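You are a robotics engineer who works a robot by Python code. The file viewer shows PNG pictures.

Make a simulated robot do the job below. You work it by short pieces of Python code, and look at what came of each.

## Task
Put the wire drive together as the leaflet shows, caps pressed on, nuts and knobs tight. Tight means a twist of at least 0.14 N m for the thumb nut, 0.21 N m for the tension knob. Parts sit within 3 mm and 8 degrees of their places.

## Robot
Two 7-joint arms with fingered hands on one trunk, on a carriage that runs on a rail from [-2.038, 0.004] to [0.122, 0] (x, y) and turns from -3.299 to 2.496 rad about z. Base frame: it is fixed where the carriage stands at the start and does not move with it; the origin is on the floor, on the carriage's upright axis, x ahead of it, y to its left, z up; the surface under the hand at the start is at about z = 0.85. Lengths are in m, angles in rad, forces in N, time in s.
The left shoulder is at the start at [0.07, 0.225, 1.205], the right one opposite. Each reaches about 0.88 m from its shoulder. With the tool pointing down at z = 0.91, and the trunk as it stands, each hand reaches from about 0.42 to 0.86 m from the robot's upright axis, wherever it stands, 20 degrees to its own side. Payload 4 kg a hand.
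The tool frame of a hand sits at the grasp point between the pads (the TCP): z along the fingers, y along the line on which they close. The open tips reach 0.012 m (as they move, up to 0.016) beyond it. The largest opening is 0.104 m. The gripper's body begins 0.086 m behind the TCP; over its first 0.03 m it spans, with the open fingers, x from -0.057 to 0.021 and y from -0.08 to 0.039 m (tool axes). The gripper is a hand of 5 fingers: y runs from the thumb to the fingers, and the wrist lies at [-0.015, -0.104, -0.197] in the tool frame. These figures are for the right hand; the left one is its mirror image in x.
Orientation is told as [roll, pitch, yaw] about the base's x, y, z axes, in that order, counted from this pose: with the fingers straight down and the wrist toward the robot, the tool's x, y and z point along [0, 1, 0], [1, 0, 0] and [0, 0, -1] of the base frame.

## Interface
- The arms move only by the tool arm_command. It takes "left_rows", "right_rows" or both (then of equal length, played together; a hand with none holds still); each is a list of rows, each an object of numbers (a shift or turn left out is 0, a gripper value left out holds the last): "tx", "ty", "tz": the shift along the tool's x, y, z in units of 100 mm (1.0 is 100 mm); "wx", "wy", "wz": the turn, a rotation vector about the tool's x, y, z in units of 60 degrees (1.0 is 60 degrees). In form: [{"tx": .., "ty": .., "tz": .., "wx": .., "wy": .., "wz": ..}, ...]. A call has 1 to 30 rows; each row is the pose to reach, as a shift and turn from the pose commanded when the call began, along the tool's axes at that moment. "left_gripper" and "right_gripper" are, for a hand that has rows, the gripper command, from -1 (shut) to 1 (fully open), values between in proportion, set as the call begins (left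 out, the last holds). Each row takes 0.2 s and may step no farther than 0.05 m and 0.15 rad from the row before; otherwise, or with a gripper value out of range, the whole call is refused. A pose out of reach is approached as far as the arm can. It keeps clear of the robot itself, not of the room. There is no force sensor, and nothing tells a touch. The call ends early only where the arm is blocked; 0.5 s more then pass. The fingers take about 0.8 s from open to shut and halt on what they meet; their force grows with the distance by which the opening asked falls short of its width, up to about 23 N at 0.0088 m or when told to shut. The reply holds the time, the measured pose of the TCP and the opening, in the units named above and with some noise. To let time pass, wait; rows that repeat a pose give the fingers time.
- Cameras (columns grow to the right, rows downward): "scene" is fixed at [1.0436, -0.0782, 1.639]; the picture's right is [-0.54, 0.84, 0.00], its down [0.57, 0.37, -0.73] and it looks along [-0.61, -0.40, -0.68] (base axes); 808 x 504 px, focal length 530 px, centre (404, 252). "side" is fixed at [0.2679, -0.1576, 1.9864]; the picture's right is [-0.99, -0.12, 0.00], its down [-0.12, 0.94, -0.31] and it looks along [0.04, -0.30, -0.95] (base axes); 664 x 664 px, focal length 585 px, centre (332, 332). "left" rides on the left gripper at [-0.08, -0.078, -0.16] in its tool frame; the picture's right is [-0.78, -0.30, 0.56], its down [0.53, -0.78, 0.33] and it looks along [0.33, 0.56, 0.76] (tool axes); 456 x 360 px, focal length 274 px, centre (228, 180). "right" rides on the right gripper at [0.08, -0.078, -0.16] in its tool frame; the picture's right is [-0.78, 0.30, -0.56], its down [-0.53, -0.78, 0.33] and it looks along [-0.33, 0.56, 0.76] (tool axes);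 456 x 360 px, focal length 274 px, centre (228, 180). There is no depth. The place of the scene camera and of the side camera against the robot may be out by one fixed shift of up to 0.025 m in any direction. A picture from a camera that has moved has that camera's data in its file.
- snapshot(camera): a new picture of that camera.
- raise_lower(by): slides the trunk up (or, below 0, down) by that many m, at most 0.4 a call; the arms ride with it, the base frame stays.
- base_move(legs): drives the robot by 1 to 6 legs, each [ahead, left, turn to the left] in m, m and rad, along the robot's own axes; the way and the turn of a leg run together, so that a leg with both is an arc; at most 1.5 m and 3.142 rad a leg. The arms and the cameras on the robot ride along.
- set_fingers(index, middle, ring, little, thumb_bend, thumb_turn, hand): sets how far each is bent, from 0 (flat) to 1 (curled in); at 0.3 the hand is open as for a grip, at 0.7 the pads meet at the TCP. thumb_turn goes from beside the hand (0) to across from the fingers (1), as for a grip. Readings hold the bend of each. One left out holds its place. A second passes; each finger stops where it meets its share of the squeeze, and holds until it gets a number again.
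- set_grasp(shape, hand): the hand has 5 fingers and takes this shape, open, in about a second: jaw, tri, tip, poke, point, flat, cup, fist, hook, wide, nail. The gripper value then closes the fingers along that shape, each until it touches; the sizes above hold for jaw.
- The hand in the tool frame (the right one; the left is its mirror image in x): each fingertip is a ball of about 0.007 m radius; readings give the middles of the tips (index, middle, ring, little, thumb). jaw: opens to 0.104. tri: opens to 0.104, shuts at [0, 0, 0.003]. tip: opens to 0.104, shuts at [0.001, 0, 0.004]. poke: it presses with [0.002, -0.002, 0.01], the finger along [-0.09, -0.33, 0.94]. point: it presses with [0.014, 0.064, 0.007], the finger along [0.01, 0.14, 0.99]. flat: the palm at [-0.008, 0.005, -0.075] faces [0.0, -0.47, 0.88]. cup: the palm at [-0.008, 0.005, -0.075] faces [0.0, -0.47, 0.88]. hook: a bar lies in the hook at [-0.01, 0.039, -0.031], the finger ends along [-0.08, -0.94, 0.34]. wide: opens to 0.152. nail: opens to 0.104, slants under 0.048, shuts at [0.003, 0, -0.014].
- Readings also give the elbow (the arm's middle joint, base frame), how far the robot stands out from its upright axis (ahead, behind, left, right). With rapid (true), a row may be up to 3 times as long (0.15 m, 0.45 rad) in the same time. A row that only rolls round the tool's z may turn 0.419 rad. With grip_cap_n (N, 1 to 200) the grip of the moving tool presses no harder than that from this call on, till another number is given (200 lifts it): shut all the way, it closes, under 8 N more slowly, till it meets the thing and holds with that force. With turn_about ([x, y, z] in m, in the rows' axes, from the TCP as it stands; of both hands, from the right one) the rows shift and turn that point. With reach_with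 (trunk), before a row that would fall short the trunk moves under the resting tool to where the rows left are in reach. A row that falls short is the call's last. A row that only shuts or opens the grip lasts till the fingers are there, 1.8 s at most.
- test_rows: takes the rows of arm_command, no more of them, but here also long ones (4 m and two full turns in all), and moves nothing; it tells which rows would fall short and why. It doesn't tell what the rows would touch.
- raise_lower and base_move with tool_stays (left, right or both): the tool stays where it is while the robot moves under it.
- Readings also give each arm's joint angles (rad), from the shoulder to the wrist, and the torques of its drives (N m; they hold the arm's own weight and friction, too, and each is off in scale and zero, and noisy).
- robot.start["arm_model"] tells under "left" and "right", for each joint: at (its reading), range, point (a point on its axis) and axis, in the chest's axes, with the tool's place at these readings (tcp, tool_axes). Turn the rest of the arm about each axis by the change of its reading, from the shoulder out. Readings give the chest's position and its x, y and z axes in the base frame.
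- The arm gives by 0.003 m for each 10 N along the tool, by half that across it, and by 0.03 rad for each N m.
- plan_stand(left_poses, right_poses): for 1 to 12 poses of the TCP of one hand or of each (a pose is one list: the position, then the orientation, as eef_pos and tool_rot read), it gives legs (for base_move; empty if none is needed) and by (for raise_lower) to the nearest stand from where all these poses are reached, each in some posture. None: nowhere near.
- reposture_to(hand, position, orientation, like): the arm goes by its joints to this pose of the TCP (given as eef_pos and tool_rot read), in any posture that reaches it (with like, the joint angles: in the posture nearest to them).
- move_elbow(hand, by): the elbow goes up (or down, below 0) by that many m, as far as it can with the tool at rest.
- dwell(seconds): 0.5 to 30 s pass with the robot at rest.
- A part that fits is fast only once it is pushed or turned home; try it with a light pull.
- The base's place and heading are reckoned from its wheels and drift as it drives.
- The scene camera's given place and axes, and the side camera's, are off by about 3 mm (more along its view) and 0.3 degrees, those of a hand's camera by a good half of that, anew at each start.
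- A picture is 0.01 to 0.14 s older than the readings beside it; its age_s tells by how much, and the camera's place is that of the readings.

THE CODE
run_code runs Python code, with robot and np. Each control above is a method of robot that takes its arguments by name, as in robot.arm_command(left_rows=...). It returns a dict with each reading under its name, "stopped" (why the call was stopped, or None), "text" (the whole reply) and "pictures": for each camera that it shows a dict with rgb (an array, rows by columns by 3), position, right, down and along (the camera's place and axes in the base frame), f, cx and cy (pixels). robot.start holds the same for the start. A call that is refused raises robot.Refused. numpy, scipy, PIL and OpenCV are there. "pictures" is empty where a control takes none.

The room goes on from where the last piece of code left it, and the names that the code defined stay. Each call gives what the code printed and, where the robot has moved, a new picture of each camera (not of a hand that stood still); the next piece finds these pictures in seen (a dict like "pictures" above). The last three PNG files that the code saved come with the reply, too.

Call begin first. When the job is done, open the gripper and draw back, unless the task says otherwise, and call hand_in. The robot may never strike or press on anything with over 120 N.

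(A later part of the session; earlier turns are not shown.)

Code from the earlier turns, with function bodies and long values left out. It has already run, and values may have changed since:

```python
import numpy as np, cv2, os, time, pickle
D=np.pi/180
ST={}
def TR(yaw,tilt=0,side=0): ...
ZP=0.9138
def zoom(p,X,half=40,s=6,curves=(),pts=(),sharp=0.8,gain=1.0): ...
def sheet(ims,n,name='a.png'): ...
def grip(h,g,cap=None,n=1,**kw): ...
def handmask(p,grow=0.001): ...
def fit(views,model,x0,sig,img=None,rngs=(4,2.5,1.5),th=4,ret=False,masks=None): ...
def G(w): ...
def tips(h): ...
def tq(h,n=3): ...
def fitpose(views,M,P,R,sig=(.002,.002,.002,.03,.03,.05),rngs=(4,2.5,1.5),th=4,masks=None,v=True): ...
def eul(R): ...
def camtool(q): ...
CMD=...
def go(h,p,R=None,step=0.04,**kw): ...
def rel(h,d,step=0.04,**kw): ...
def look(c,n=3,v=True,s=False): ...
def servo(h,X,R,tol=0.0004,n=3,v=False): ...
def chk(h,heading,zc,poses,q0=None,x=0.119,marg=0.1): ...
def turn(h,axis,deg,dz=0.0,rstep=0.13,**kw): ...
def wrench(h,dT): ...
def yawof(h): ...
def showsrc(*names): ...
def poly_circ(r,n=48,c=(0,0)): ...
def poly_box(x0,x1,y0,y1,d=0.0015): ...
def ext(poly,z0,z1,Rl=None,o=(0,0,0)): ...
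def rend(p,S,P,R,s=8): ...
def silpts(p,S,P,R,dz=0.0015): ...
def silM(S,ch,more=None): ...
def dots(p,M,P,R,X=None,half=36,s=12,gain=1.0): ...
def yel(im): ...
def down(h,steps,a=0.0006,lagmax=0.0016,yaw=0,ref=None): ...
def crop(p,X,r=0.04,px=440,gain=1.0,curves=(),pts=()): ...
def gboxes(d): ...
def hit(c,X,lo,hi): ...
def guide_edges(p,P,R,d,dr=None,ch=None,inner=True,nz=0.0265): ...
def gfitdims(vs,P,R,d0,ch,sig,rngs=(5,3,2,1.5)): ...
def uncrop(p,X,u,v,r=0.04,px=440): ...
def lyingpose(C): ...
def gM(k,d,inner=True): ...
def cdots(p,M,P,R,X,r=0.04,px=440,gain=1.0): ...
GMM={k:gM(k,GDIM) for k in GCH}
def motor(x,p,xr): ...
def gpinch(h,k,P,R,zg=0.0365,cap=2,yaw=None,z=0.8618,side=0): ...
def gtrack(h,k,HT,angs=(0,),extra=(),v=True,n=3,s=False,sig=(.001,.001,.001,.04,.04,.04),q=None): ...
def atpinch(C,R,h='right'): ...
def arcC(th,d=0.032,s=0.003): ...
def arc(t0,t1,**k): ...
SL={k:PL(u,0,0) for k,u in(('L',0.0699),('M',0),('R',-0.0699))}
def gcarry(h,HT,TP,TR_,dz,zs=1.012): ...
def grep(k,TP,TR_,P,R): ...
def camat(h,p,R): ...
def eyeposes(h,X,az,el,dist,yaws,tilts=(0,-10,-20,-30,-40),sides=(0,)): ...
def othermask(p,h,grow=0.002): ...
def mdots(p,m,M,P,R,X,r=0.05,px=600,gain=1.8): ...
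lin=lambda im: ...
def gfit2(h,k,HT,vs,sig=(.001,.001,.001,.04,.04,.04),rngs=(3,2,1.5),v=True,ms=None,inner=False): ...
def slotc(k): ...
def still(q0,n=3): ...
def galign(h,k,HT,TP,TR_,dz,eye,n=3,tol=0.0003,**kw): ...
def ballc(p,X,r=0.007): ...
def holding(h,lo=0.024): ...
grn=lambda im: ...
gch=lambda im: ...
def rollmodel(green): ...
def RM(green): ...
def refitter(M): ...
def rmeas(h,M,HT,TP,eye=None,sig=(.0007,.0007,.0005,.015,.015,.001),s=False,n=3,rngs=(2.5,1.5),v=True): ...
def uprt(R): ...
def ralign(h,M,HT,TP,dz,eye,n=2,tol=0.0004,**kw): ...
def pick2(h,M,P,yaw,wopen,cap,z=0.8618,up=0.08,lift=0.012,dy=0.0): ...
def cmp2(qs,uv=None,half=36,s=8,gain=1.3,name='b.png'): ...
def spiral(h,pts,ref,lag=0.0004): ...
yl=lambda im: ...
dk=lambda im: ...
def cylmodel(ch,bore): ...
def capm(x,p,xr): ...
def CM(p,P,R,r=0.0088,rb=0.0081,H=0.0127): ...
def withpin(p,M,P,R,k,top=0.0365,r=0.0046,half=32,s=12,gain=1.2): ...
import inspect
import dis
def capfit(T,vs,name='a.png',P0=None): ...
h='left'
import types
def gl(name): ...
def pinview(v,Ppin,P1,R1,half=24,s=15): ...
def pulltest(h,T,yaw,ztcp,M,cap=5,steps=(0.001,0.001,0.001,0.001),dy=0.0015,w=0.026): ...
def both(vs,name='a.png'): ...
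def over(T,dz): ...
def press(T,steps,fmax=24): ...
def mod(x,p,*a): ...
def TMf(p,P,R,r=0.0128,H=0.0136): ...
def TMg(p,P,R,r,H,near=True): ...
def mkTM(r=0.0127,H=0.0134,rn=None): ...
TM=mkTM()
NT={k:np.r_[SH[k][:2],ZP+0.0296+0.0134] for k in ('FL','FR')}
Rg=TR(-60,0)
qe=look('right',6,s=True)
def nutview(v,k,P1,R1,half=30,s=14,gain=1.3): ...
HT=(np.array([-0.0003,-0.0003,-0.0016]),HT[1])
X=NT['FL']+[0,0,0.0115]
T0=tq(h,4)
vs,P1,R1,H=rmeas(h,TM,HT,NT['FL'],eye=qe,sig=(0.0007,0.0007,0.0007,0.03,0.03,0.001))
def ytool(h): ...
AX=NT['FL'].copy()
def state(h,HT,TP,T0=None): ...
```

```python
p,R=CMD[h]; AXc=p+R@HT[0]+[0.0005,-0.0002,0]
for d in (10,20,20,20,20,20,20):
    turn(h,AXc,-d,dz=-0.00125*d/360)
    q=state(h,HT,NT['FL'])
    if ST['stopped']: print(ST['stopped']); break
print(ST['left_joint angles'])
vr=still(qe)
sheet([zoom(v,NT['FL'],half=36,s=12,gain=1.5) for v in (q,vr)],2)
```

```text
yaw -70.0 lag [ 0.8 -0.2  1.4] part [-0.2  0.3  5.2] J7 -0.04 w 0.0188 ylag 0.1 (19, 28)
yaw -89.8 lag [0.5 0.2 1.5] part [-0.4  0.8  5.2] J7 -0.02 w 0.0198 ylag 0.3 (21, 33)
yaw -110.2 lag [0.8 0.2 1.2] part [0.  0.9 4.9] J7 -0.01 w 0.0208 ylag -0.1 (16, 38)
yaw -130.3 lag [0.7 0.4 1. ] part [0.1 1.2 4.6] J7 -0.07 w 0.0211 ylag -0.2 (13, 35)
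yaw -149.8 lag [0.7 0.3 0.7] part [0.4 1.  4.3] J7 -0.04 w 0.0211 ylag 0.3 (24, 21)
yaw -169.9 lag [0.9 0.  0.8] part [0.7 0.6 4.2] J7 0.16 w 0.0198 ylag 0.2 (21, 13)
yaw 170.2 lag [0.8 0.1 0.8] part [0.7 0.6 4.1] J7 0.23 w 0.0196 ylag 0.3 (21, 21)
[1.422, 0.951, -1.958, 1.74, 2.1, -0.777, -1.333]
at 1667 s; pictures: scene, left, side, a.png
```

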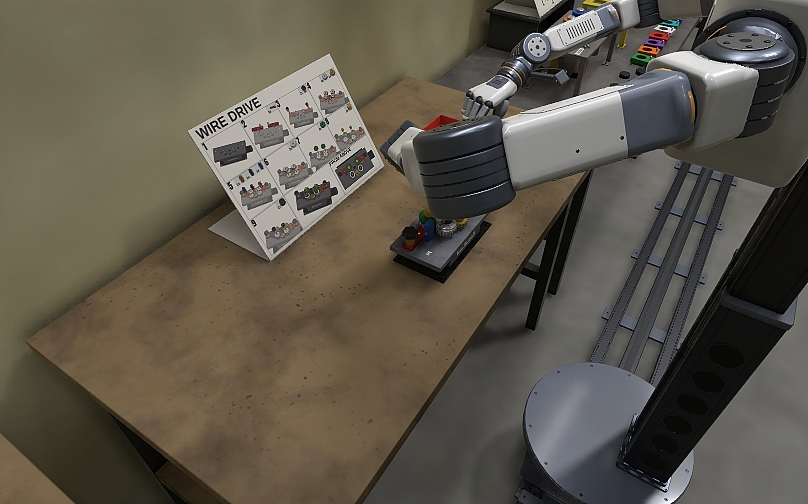

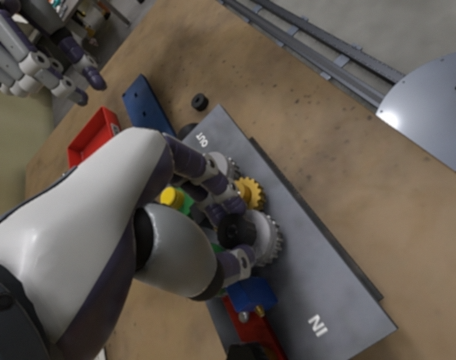

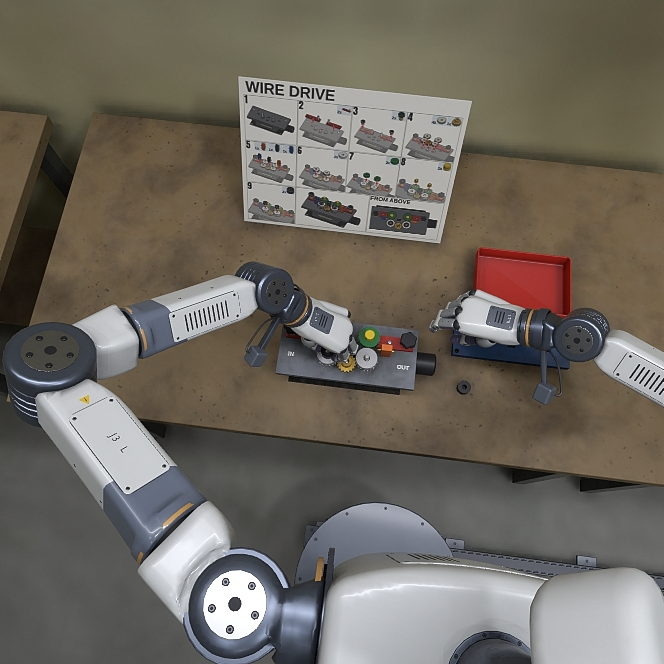

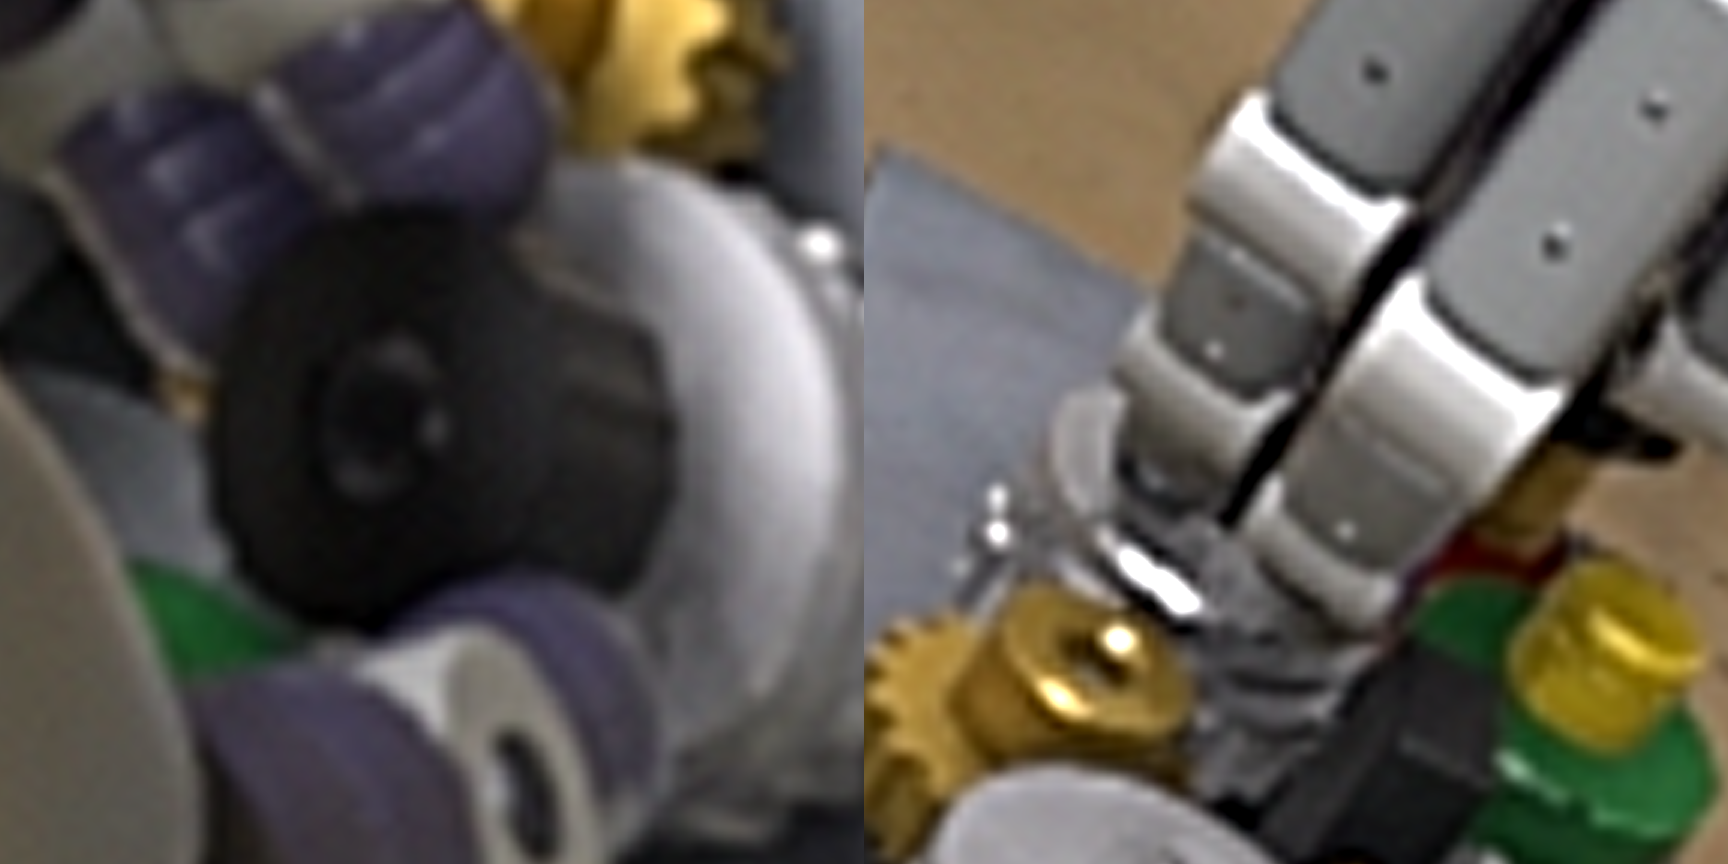

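```python
rel(h,(0,0,0.001),0.003); q=state(h,HT,NT['FL']); T0=tq(h,4)
for i in range(3):
    rel(h,(0,0,0.001),0.003); q=state(h,HT,NT['FL']); print('   F',np.round(wrench(h,tq(h,3)-T0)[0],1))
vs,P1,R1,H=rmeas(h,TM,HT,NT['FL'],sig=(0.0003,0.0003,0.002,0.005,0.005,0.001))
rel(h,(0,0,-0.0025),0.003); q=state(h,HT,NT['FL'])
```

```text
yaw 170.1 lag [0.8 0.2 0. ] part [0.7 0.6 4.4] J7 0.13 w 0.0194 ylag 0.2 (20, 21)
yaw 170.1 lag [ 0.8 -0.1 -0.7] part [0.7 0.4 4.7] J7 0.22 w 0.0194 ylag 0.2 (20, 22)
   F [0.3 0.7 3.2]
yaw 170.1 lag [ 0.8 -0.  -1.6] part [0.7 0.5 4.8] J7 0.14 w 0.0193 ylag 0.2 (21, 22)
   F [ 0.5 -0.   2.7]
yaw 170.0 lag [ 1.1  0.3 -2.1] part [1.  0.8 5.3] J7 0.27 w 0.0194 ylag 0.1 (22, 22)
   F [0.  0.6 4.9]
part-target [0.93 0.86 8.06] tilt [-0.1  0.4] in tool [-0.2 -0.3 -4.3] tcp-cmd [ 1.1  0.5 -2. ] n 9 med 0.18 (21, 22)
yaw 170.1 lag [ 1.1  0.4 -0.2] part [1.  0.8 4.6] J7 0.09 w 0.0193 ylag 0.2 (20, 22)
at 1676 s; pictures: scene, side
```

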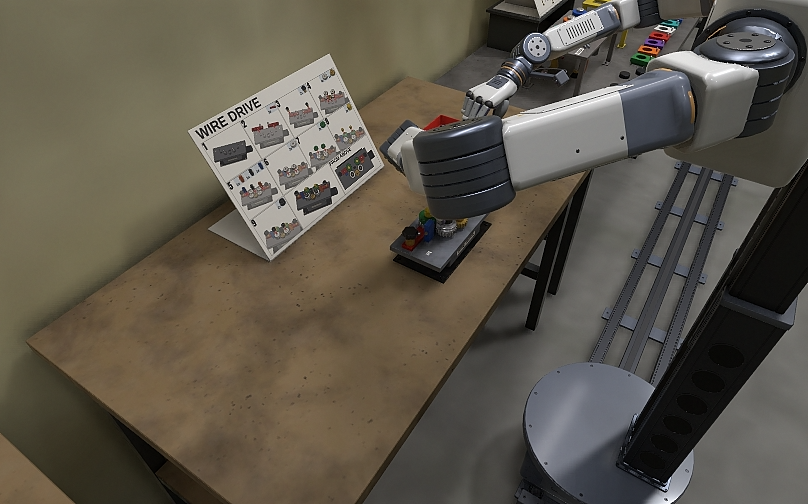

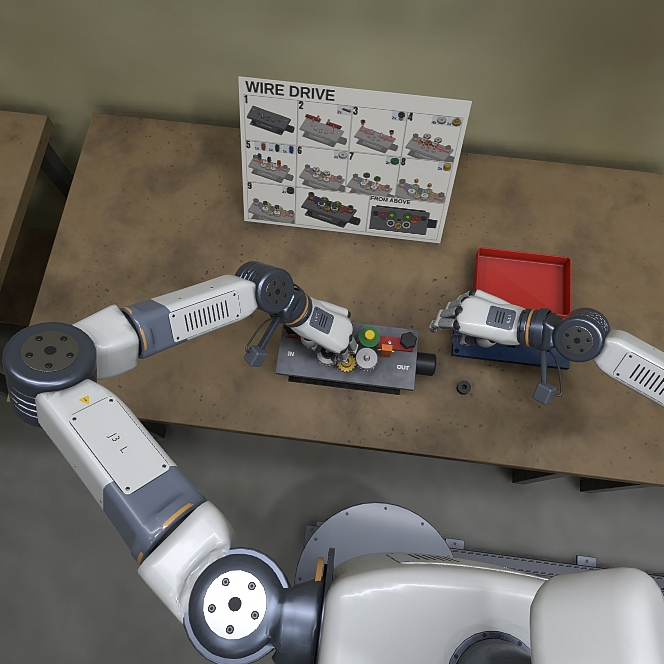

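```python
TMo=mkTM()
def nutz(vs,k,z0):
    P,R=fitpose(vs,TMo,np.r_[NT[k][:2],z0],np.eye(3),sig=(0.0003,0.0003,0.002,0.004,0.004,0.001),rngs=(3,2,1.5),masks=[np.maximum(handmask(v),othermask(v)) if v.get('cam')!=h else handmask(v) for v in vs] if False else None,v=False)
    return P,R,fit.info['n'],fit.info['med']
NLOG={'FL':[],'FR':[]}
def nback(h,k,y0,wopen=0.027,zup=0.0595,meas=True):
    grip(h,G(wopen),cap=8,n=3)
    p,R=CMD[h]; go(h,[p[0],p[1],ZP+zup],R,step=0.008)
    turn(h,NT[k],y0-yawof(h),rstep=0.3)
    go(h,np.r_[NT[k][:2],ZP+zup],TR(y0,0))
    q=look(h,3,False,True)
    return q
def ngrab(h,k,y0,ztcp,cap,dy=-0.0004):
    Rg=TR(y0,0); X=np.r_[NT[k][:2],ztcp]-Rg@np.array([0,dy,0])
    go(h,X+[0,0,0.004],Rg,step=0.008); q=look(h,3,False,True)
    go(h,X,Rg,step=0.004)
    grip(h,-1,cap=cap,n=3)
def nturn(h,k,deg,n=3,pitch=0.00125,v=True):
    out=[]
    for i in range(n):
        p,R=CMD[h]
        turn(h,p+R@np.array([0,-0.0004,0]),-deg/n,dz=-pitch*deg/n/360)
        q=look(h,2,False); pt,Rt=camtool(q)
        yl_=((np.arctan2(Rt[1,1],Rt[0,1])-np.arctan2(CMD[h][1][1,1],CMD[h][1][0,1]))/D+180)%360-180
        out.append('(%.0f lag %s yl %.1f J7 %.2f w %.1f)'%(yawof(h),np.round((pt-CMD[h][0])*1000,1),yl_,tq(h,2)[6],ST[h+'_gripper_width']*1000))
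        if ST['stopped'] or np.abs(pt-CMD[h][0]).max()>0.003: out.append('STOP %s'%ST['stopped']); break
    if v: print('   ',' '.join(out))
    return not out[-1].startswith('STOP')
zt=ZP+0.0484
ims=[]
for i in range(3):
    q=nback(h,'FL',-75); vr=still(qe,4)
    P,R,n_,m_=nutz([q,vr],'FL',zt); NLOG['FL'].append(P[2]-ZP)
    print('nut',np.round((P-np.r_[NT['FL'][:2],ZP])*1000,2),n_,round(m_,2),q['nf'])
    if i==0: ims=[dots(v,TMo,P,R,half=30,s=14,gain=1.5) for v in (q,vr)]
    zt=0.5*(P[2]+zt) if i else P[2]
    ngrab(h,'FL',-75,zt+0.0003,8)
    ok=nturn(h,'FL',115)
    zt-=0.0004
    if not ok: break
sheet(ims,2)
```

```text
nut [-0.    0.04 48.6 ] 65 0.11 (22, 29)
    (-113 lag [0.7 0.1 0.1] yl -0.1 J7 0.04 w 17.3) (-152 lag [ 1.1 -0.4  0.6] yl 0.0 J7 0.03 w 16.7) (-190 lag [ 0.  -0.7  0.9] yl -0.1 J7 0.10 w 15.0)
nut [ 0.03 -0.07 47.98] 66 0.14 (21, 29)
    (-113 lag [0.4 0.8 0.6] yl 0.0 J7 0.10 w 18.4) (-152 lag [1.  0.8 0.6] yl 0.2 J7 0.11 w 18.8) (-190 lag [ 0.7 -0.2  0.9] yl 0.0 J7 0.10 w 18.1)
nut [-0.08  0.2  48.11] 65 0.08 (22, 29)
    (-113 lag [0.1 1.2 0.1] yl 0.0 J7 -0.01 w 18.2) (-152 lag [ 0.8  1.1 -0. ] yl -0.1 J7 0.11 w 19.3) (-190 lag [ 1.2  0.1 -0.3] yl 0.1 J7 0.11 w 20.3)
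at 1727 s; pictures: scene, side, a.png
```

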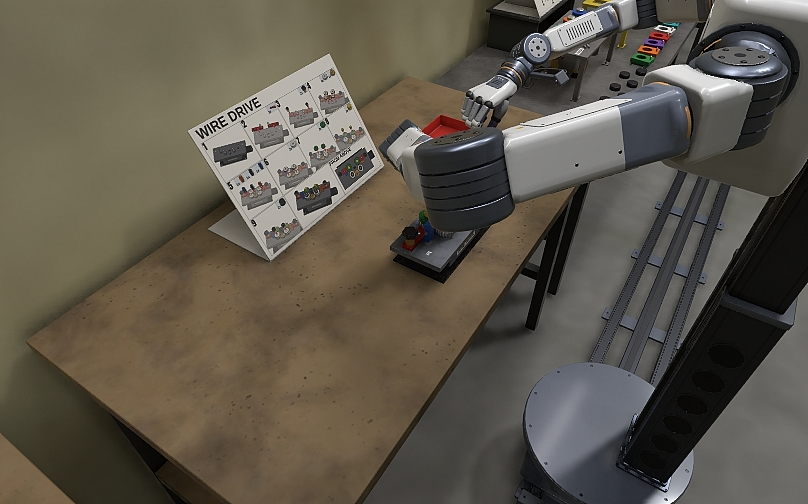

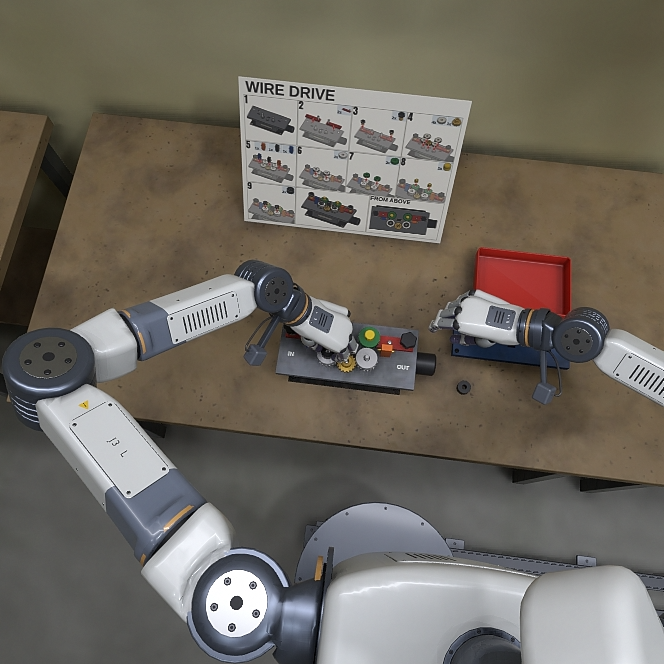

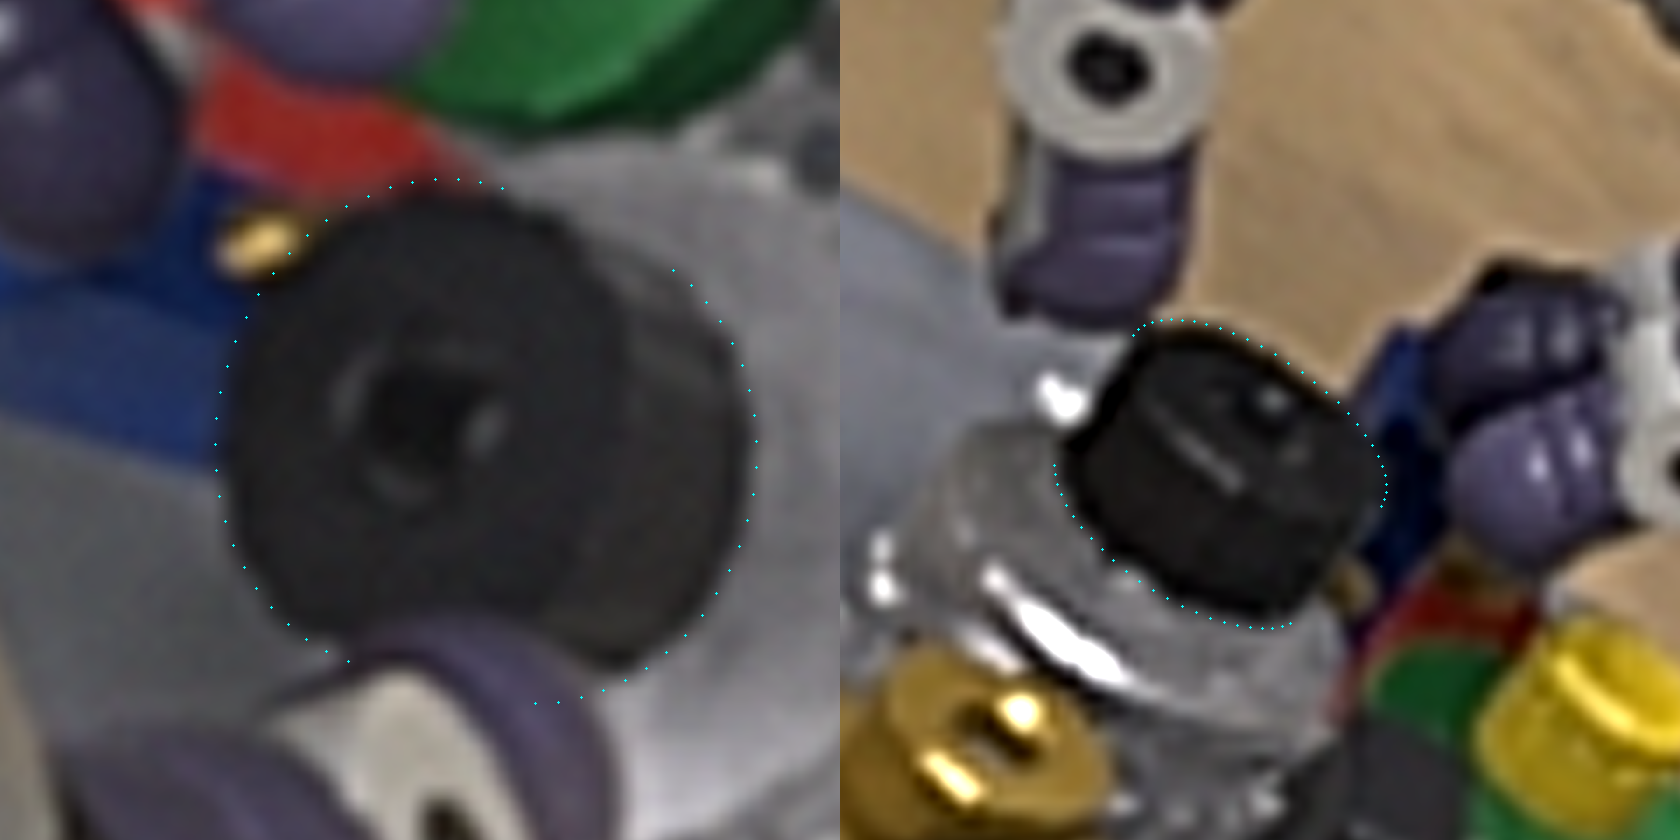

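```python
def nrun(h,k,N,y0,deg,cap=8,zmin=0.0436,dzg=-0.001):
    global zt
    ims=[]
    for i in range(N):
        q=nback(h,k,y0); vr=still(qe,4)
        P,R,n_,m_=nutz([q,vr],k,zt); NLOG[k].append(P[2]-ZP)
        print('nut',np.round((P-np.r_[NT[k][:2],ZP])*1000,2),n_,round(m_,2),q['nf'])
        ims.append(zoom(vr,NT[k]-[0,0,0.004],half=24,s=9,gain=1.5))
        zt=0.5*(P[2]+zt)
        ngrab(h,k,y0,max(zt+dzg,ZP+zmin),cap)
        ok=nturn(h,k,deg)
        zt-=0.00125*deg/360
        if not ok: break
    sheet(ims,min(4,len(ims)))
nrun(h,'FL',4,-75,115)
```

```text
nut [ 0.03 -0.04 47.55] 65 0.13 (22, 29)
    (-113 lag [ 0.8  0.6 -0.2] yl 0.1 J7 -0.02 w 18.2) (-152 lag [1.9 0.7 0.1] yl 0.1 J7 0.04 w 18.0) (-190 lag [ 1.7 -0.2  0. ] yl 0.4 J7 0.10 w 19.1)
nut [-0.08  0.05 47.21] 67 0.06 (22, 29)
    (-113 lag [-0.5  0.7  0. ] yl 0.3 J7 0.01 w 18.4) (-152 lag [0.2 0.7 0.2] yl 0.3 J7 0.04 w 18.4) (-190 lag [0.4 0.3 0.4] yl 0.1 J7 0.04 w 18.4)
nut [-0.07 -0.   46.58] 61 0.1 (20, 29)
    (-113 lag [-0.3  1.4 -0.2] yl 0.1 J7 0.06 w 18.5) (-152 lag [ 0.5  1.1 -0.3] yl 0.2 J7 0.06 w 19.3) (-190 lag [ 0.8  0.3 -0.1] yl 0.1 J7 0.00 w 19.2)
nut [-0.03  0.03 46.37] 65 0.09 (22, 29)
    (-113 lag [1.  0.8 0.4] yl 0.1 J7 0.11 w 16.9) (-152 lag [0.9 0.6 0.3] yl -0.0 J7 0.08 w 16.5) (-190 lag [0.5 0.1 0.3] yl -0.5 J7 0.14 w 16.1)
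at 1796 s; pictures: scene, left, side, a.png
```

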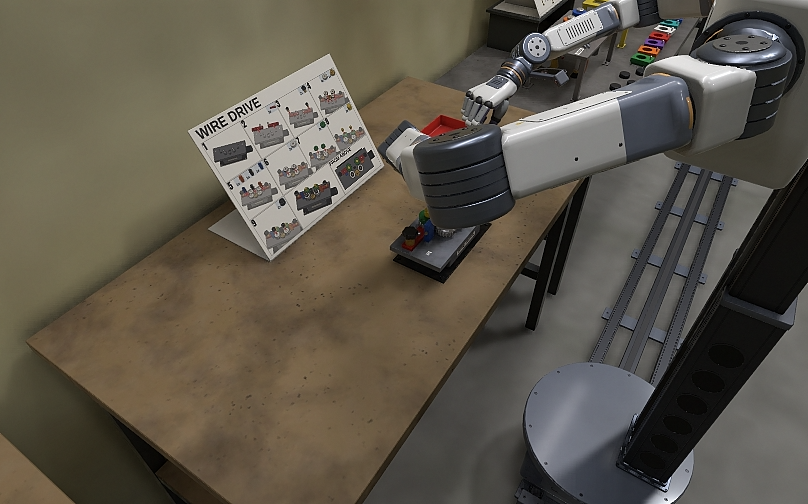

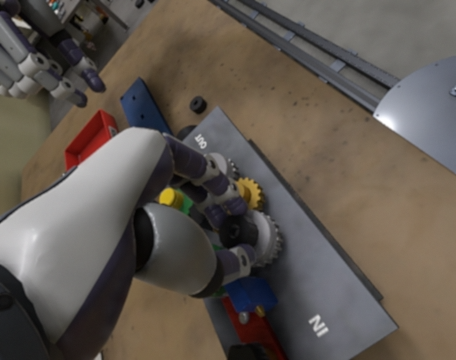

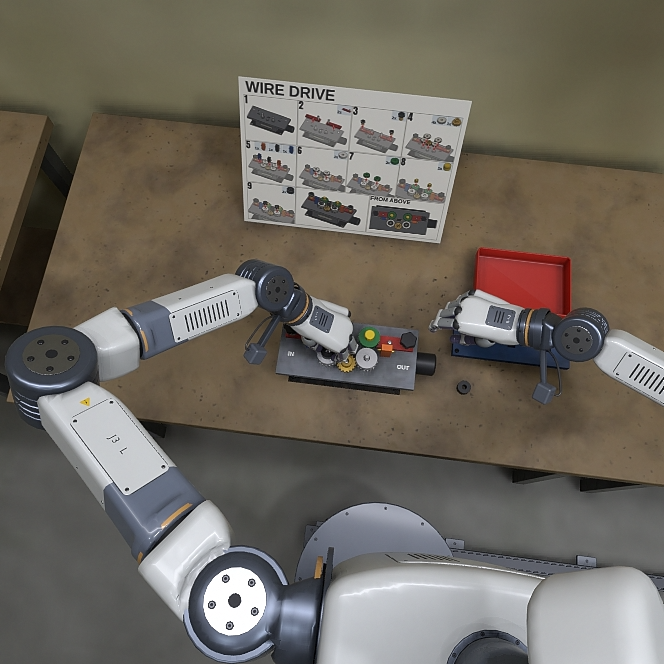

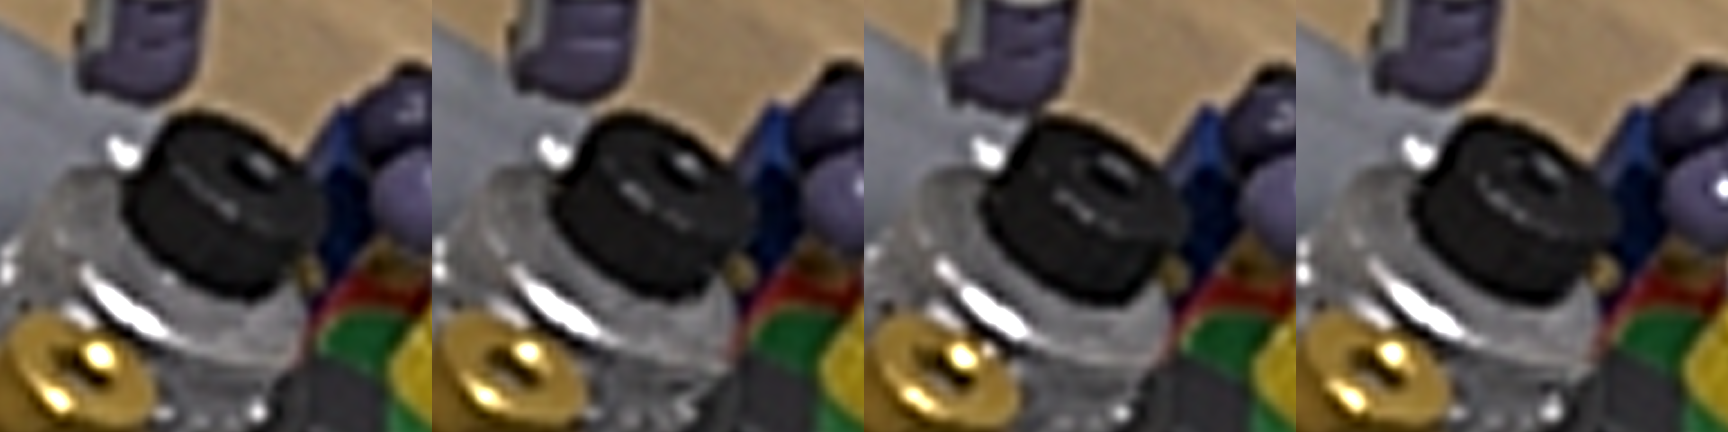

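```python
nrun(h,'FL',4,-75,115,dzg=-0.0014)
```

```text
nut [-0.12  0.07 46.03] 67 0.07 (22, 29)
    (-113 lag [ 0.7  0.5 -0.3] yl 0.1 J7 0.07 w 18.8) (-152 lag [ 1.   0.6 -0.3] yl -0.2 J7 0.07 w 18.1) (-190 lag [0.5 0.2 0.1] yl 0.1 J7 0.08 w 19.1)
nut [-0.01  0.12 45.42] 66 0.1 (21, 29)
    (-113 lag [-0.1  0.7  1.3] yl -0.0 J7 0.04 w 19.1) (-152 lag [0.1 0.7 1. ] yl -0.2 J7 -0.00 w 18.8) (-190 lag [0.3 0.8 1.4] yl -0.1 J7 0.12 w 18.8)
nut [-0.1   0.14 45.32] 65 0.07 (22, 29)
    (-113 lag [ 1.4 -0.2  0.8] yl -0.2 J7 0.08 w 17.7) (-152 lag [ 1.3 -0.8  0.5] yl 0.1 J7 0.10 w 17.9) (-190 lag [ 0.3 -0.7  0.9] yl -0.1 J7 0.18 w 17.4)
nut [ 0.05  0.02 44.72] 64 0.07 (22, 29)
    (-113 lag [0.3 0.8 0.7] yl 0.1 J7 0.01 w 20.2) (-152 lag [0.7 0.7 0.6] yl -0.1 J7 -0.01 w 18.9) (-190 lag [1.2 0.3 0.9] yl -0.0 J7 0.08 w 18.8)
at 1866 s; pictures: scene, side, a.png
```

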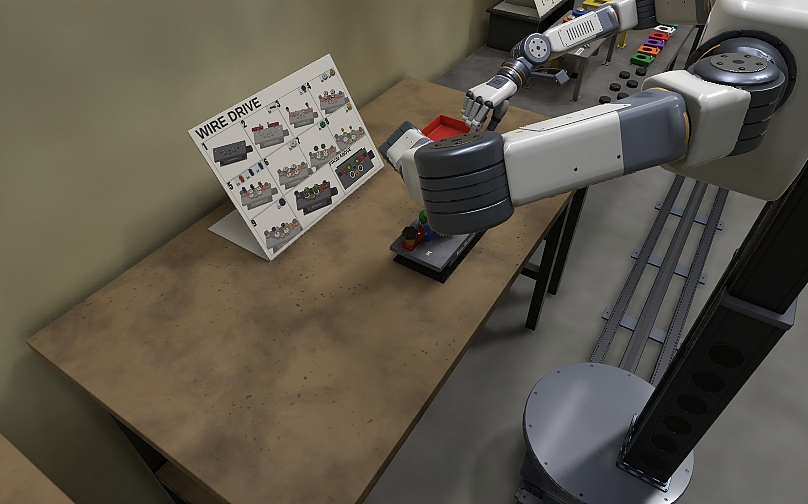

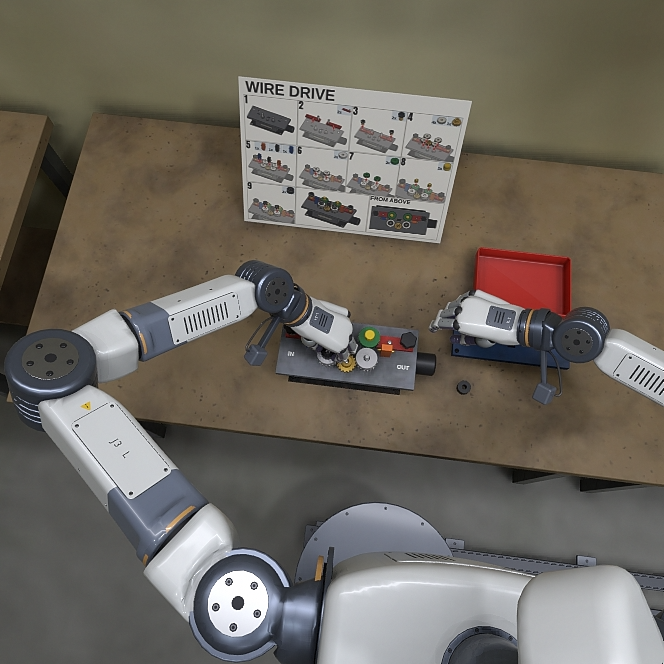

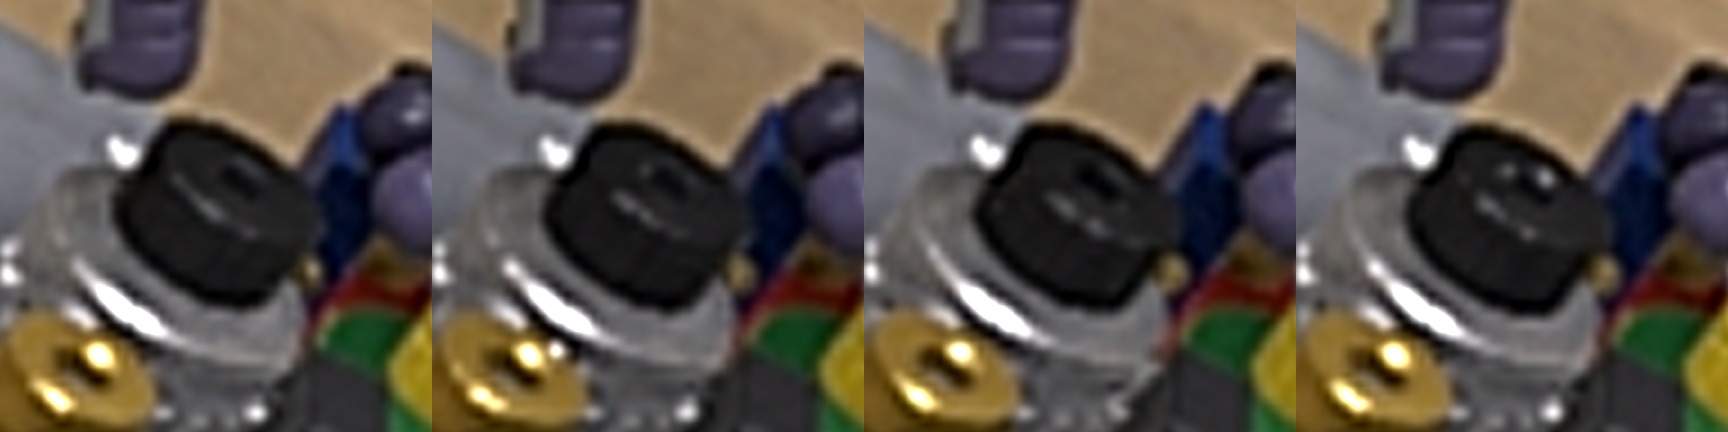

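```python
nrun(h,'FL',3,-75,115,dzg=-0.0014,zmin=0.0428)
```

```text
nut [-0.17  0.14 44.4 ] 63 0.09 (21, 29)
off by [ 0.0014  0.0048 -0.0023] [ 0.008  -0.0065 -0.005 ]
    (-113 lag [0.9 0.  1.1] yl 0.2 J7 0.15 w 16.3) (-152 lag [ 2.1 -2.   0.8] yl 0.1 J7 0.08 w 16.4) (-190 lag [-0.2 -4.9  1.7] yl 0.1 J7 0.34 w 16.3) STOP None
at 1883 s; pictures: scene, left, side, a.png
```

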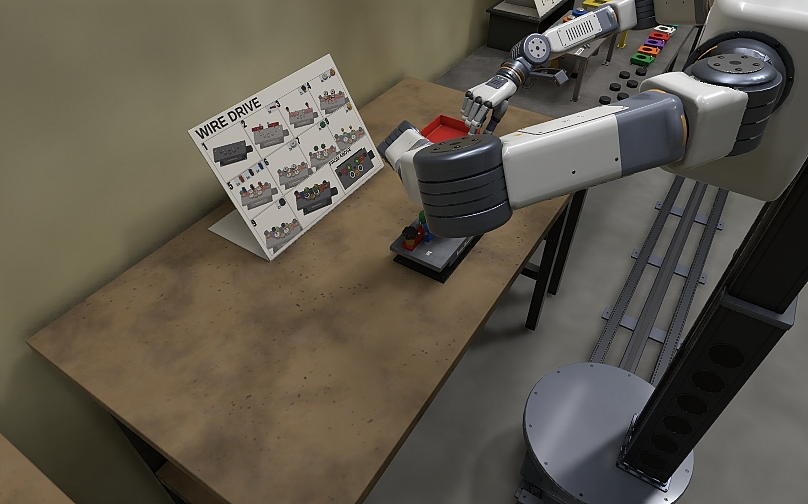

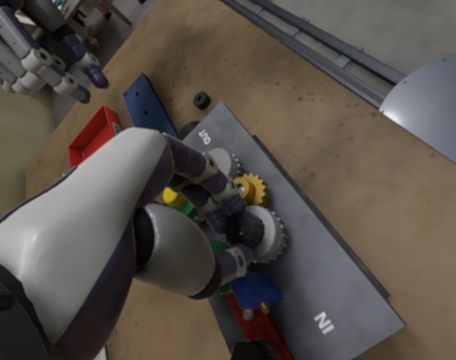

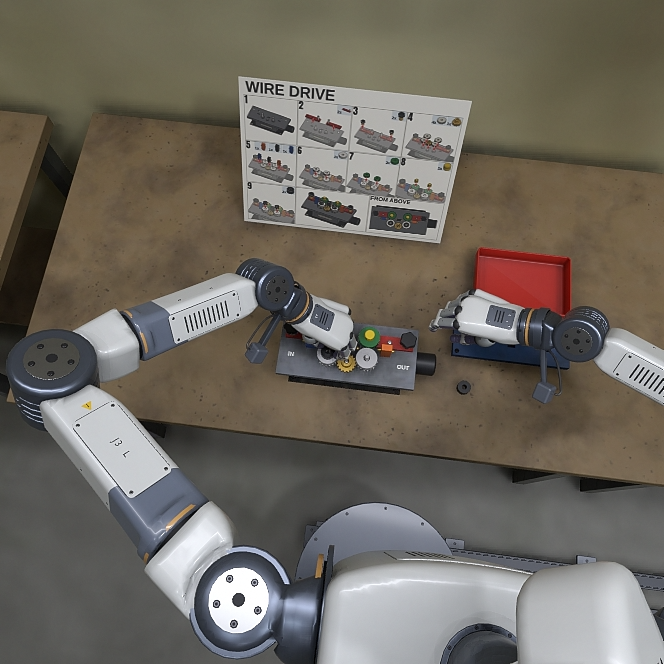

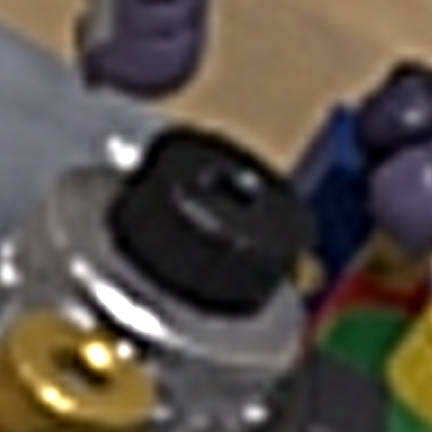

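```python
q=look(h,4); vr=still(qe,4); print(tips(h))
pt,Rt=camtool(q)
for t in np.array(ST[h+'_fingertips'])[[0,1,4]]:
    b=pt+Rt@t; d=b-np.r_[NT['FL'][:2],ZP]; print(np.round(d*1000,1),'r',round(np.hypot(*d[:2])*1000,1),'az',round(np.arctan2(d[1],d[0])/D))
Ta=tq(h,4)
go(h,pt+[0,0.0005,0],CMD[h][1],step=0.003)
q2=look(h,4); print(wrench(h,Ta-tq(h,4)))
sheet([zoom(q,NT['FL']+[-0.008,0,0],half=50,s=8.5,gain=1.6),zoom(vr,NT['FL']+[-0.02,-0.01,0],half=34,s=12.5,gain=1.6)],2)
```

```text
look left (21, 21) TCP [ 307.3 -455.4  958.1] -cmd mm [-0.  -4.7  1.7] mrad [-7.3  4.2  1.3] w 0.0163
[[-8.4, 17.0, 4.3], [9.2, 10.8, 2.3], [24.5, -4.5, -65.0], [37.0, -5.4, -69.7], [3.3, -15.2, 3.2]]
[-15.7   6.5  40. ] r 17.0 az 158
[-12.6 -11.9  42.1] r 17.4 az -137
[ 14.  -10.6  41.1] r 17.5 az -37
look left (21, 21) TCP [ 307.3 -456.3  958.6] -cmd mm [-0.  -1.4  0.4] mrad [-3.   4.3 -3.1] w 0.0173
(array([-1.0565,  3.9949, -2.2333]), array([0.0097, 0.0163, 0.0152]))
at 1888 s; pictures: scene, side, a.png
```

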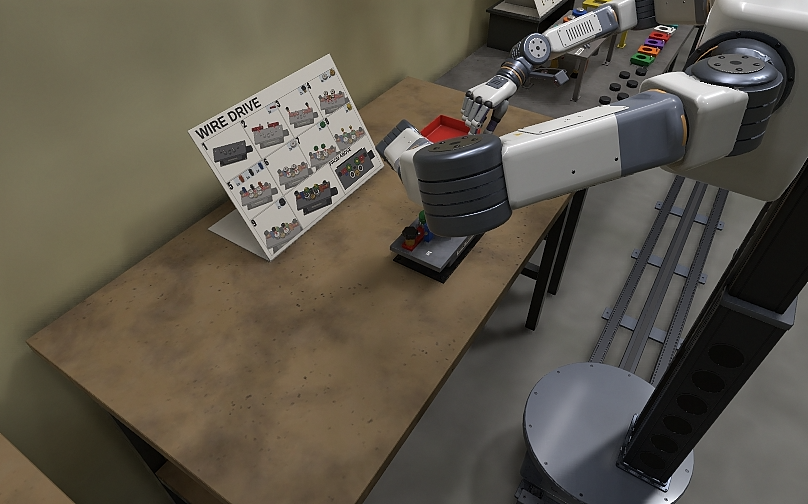

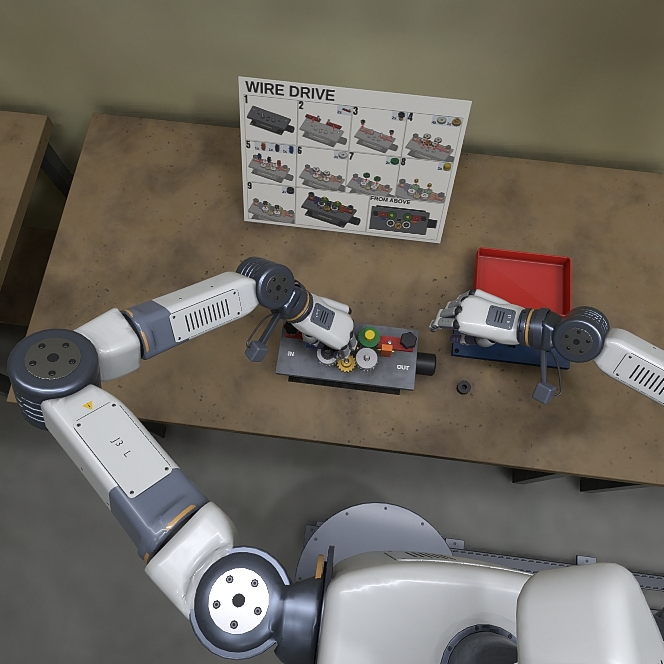

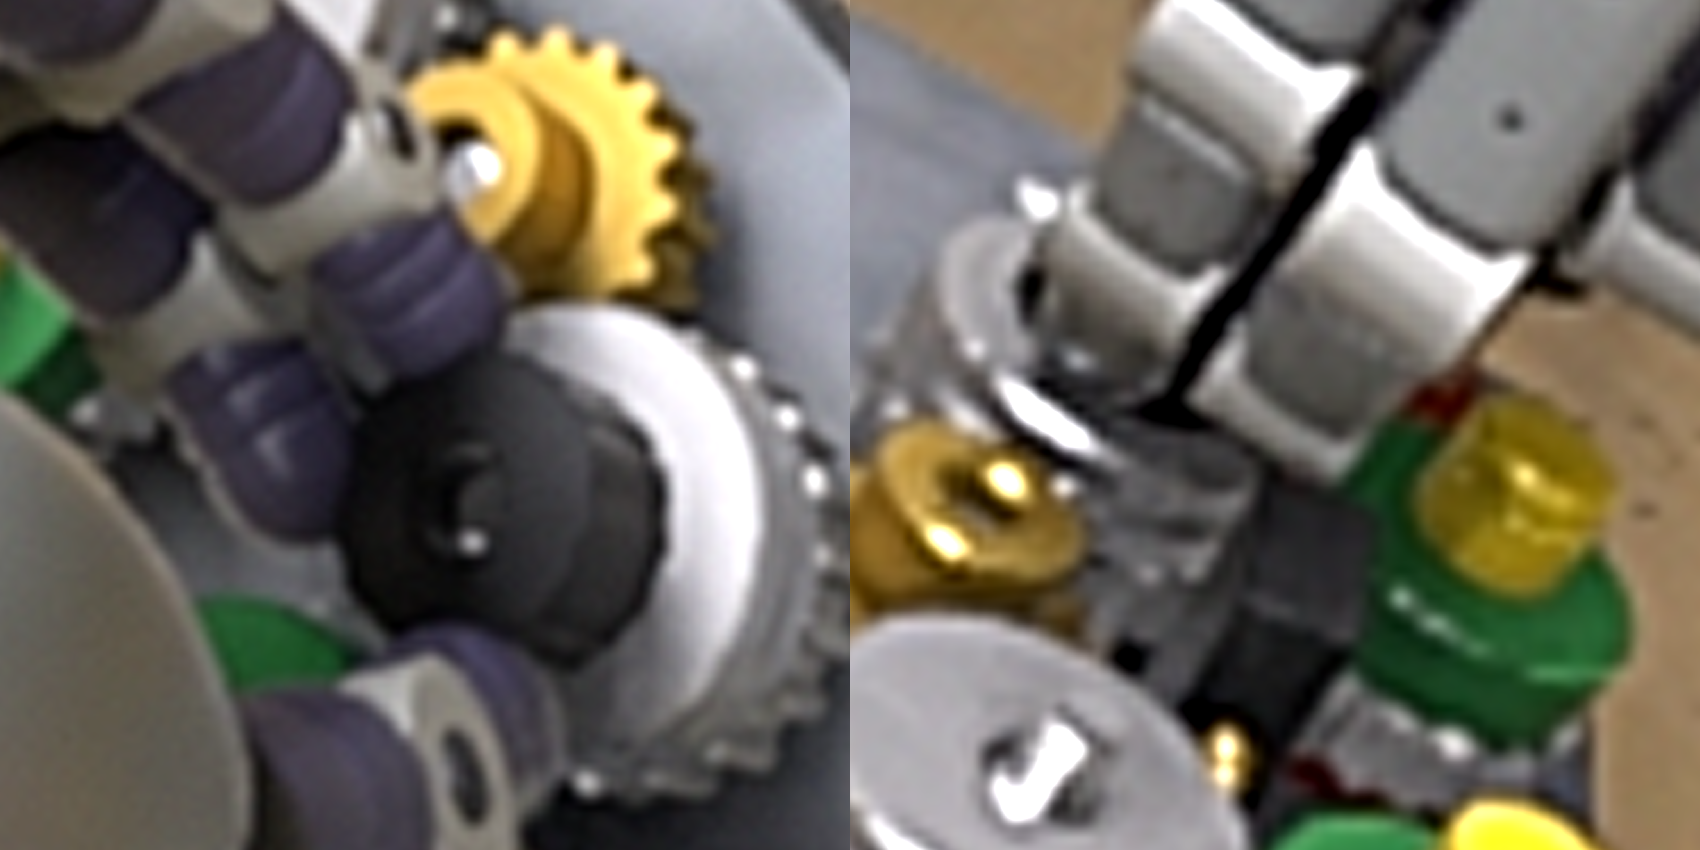

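```python
p,R=CMD[h]
go(h,p+[0,0.003,0.001],R,step=0.0015,grip=G(0.0245),grip_cap_n=4)
go(h,np.r_[NT['FL'][:2],ZP+0.047],R,step=0.002)
go(h,np.r_[NT['FL'][:2],ZP+0.062],R,step=0.005)
q=nback(h,'FL',-75,zup=0.075); vr=still(qe,4)
P,R,n_,m_=nutz([q,vr],'FL',zt); print('nut',np.round((P-np.r_[NT['FL'][:2],ZP])*1000,2),n_,round(m_,2),q['nf'])
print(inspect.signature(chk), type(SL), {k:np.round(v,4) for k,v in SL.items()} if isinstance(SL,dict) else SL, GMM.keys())
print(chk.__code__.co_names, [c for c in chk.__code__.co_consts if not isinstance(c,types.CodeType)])
```

```text
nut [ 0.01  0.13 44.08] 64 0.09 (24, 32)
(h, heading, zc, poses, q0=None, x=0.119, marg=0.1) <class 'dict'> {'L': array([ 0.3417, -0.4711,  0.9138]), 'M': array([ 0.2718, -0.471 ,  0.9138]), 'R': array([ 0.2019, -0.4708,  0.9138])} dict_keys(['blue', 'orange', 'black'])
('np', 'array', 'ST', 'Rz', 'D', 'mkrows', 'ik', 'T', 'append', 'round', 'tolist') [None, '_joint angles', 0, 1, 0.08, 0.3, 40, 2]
at 1896 s; pictures: scene, left, side
```

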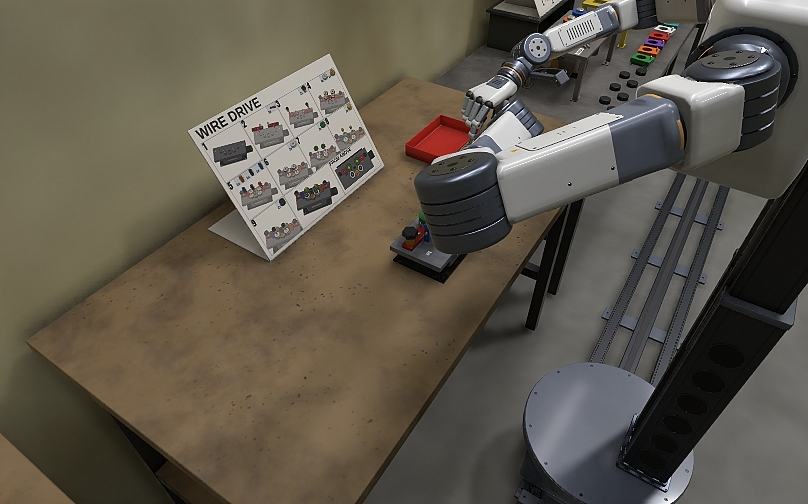

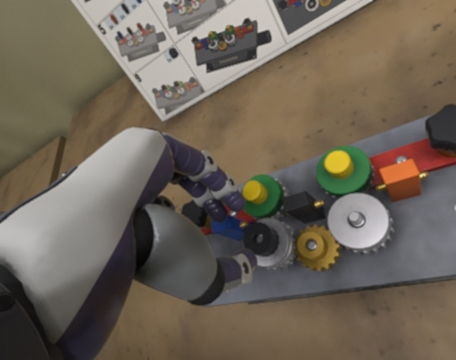

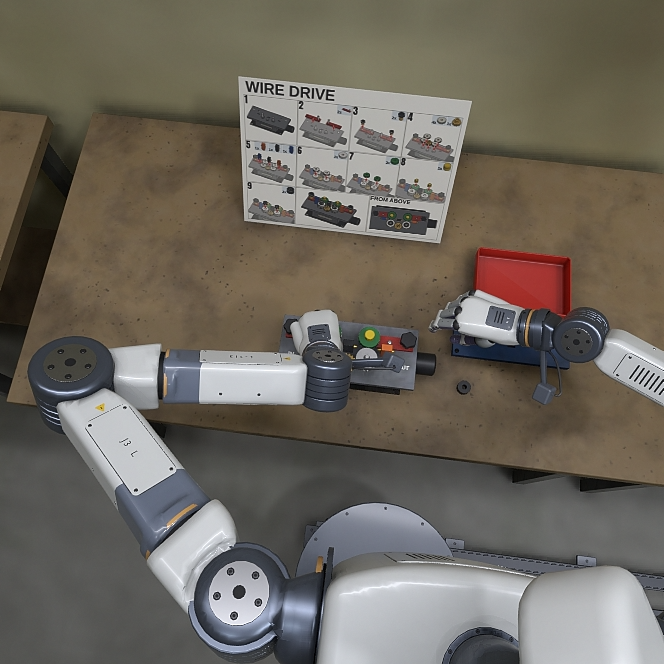

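```python
for c in GMM:
    m=GMM[c](q,SL['M']+[0,0,0.02],np.eye(3)) if callable(GMM[c]) else GMM[c]
    allp=np.concatenate([np.array(a[0])[0] for a in m]); print(c,np.round(allp.min(0)*1000,1),np.round(allp.max(0)*1000,1))
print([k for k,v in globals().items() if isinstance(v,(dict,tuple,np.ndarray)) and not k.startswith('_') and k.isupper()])
```

```text
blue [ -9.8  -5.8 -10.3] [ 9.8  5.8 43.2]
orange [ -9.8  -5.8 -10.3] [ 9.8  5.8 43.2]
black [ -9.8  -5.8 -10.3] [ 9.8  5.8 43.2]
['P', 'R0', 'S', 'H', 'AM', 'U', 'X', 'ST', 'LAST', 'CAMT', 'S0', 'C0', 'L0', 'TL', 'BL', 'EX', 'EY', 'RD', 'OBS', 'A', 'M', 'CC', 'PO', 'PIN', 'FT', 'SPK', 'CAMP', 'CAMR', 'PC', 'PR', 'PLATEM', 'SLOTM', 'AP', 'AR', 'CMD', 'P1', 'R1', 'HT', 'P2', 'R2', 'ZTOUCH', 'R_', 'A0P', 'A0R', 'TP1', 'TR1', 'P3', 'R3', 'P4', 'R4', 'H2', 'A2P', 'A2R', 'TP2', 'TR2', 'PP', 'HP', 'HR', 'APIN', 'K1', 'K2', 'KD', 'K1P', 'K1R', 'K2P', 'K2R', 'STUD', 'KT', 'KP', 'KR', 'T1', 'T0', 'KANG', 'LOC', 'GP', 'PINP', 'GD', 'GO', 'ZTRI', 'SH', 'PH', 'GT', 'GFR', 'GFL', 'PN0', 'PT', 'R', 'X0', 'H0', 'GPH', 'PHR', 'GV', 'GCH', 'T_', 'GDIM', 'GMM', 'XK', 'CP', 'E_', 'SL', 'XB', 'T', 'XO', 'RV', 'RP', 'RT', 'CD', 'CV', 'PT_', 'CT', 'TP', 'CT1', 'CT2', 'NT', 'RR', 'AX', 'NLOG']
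at 1896 s; pictures: none, as the robot has not moved
```

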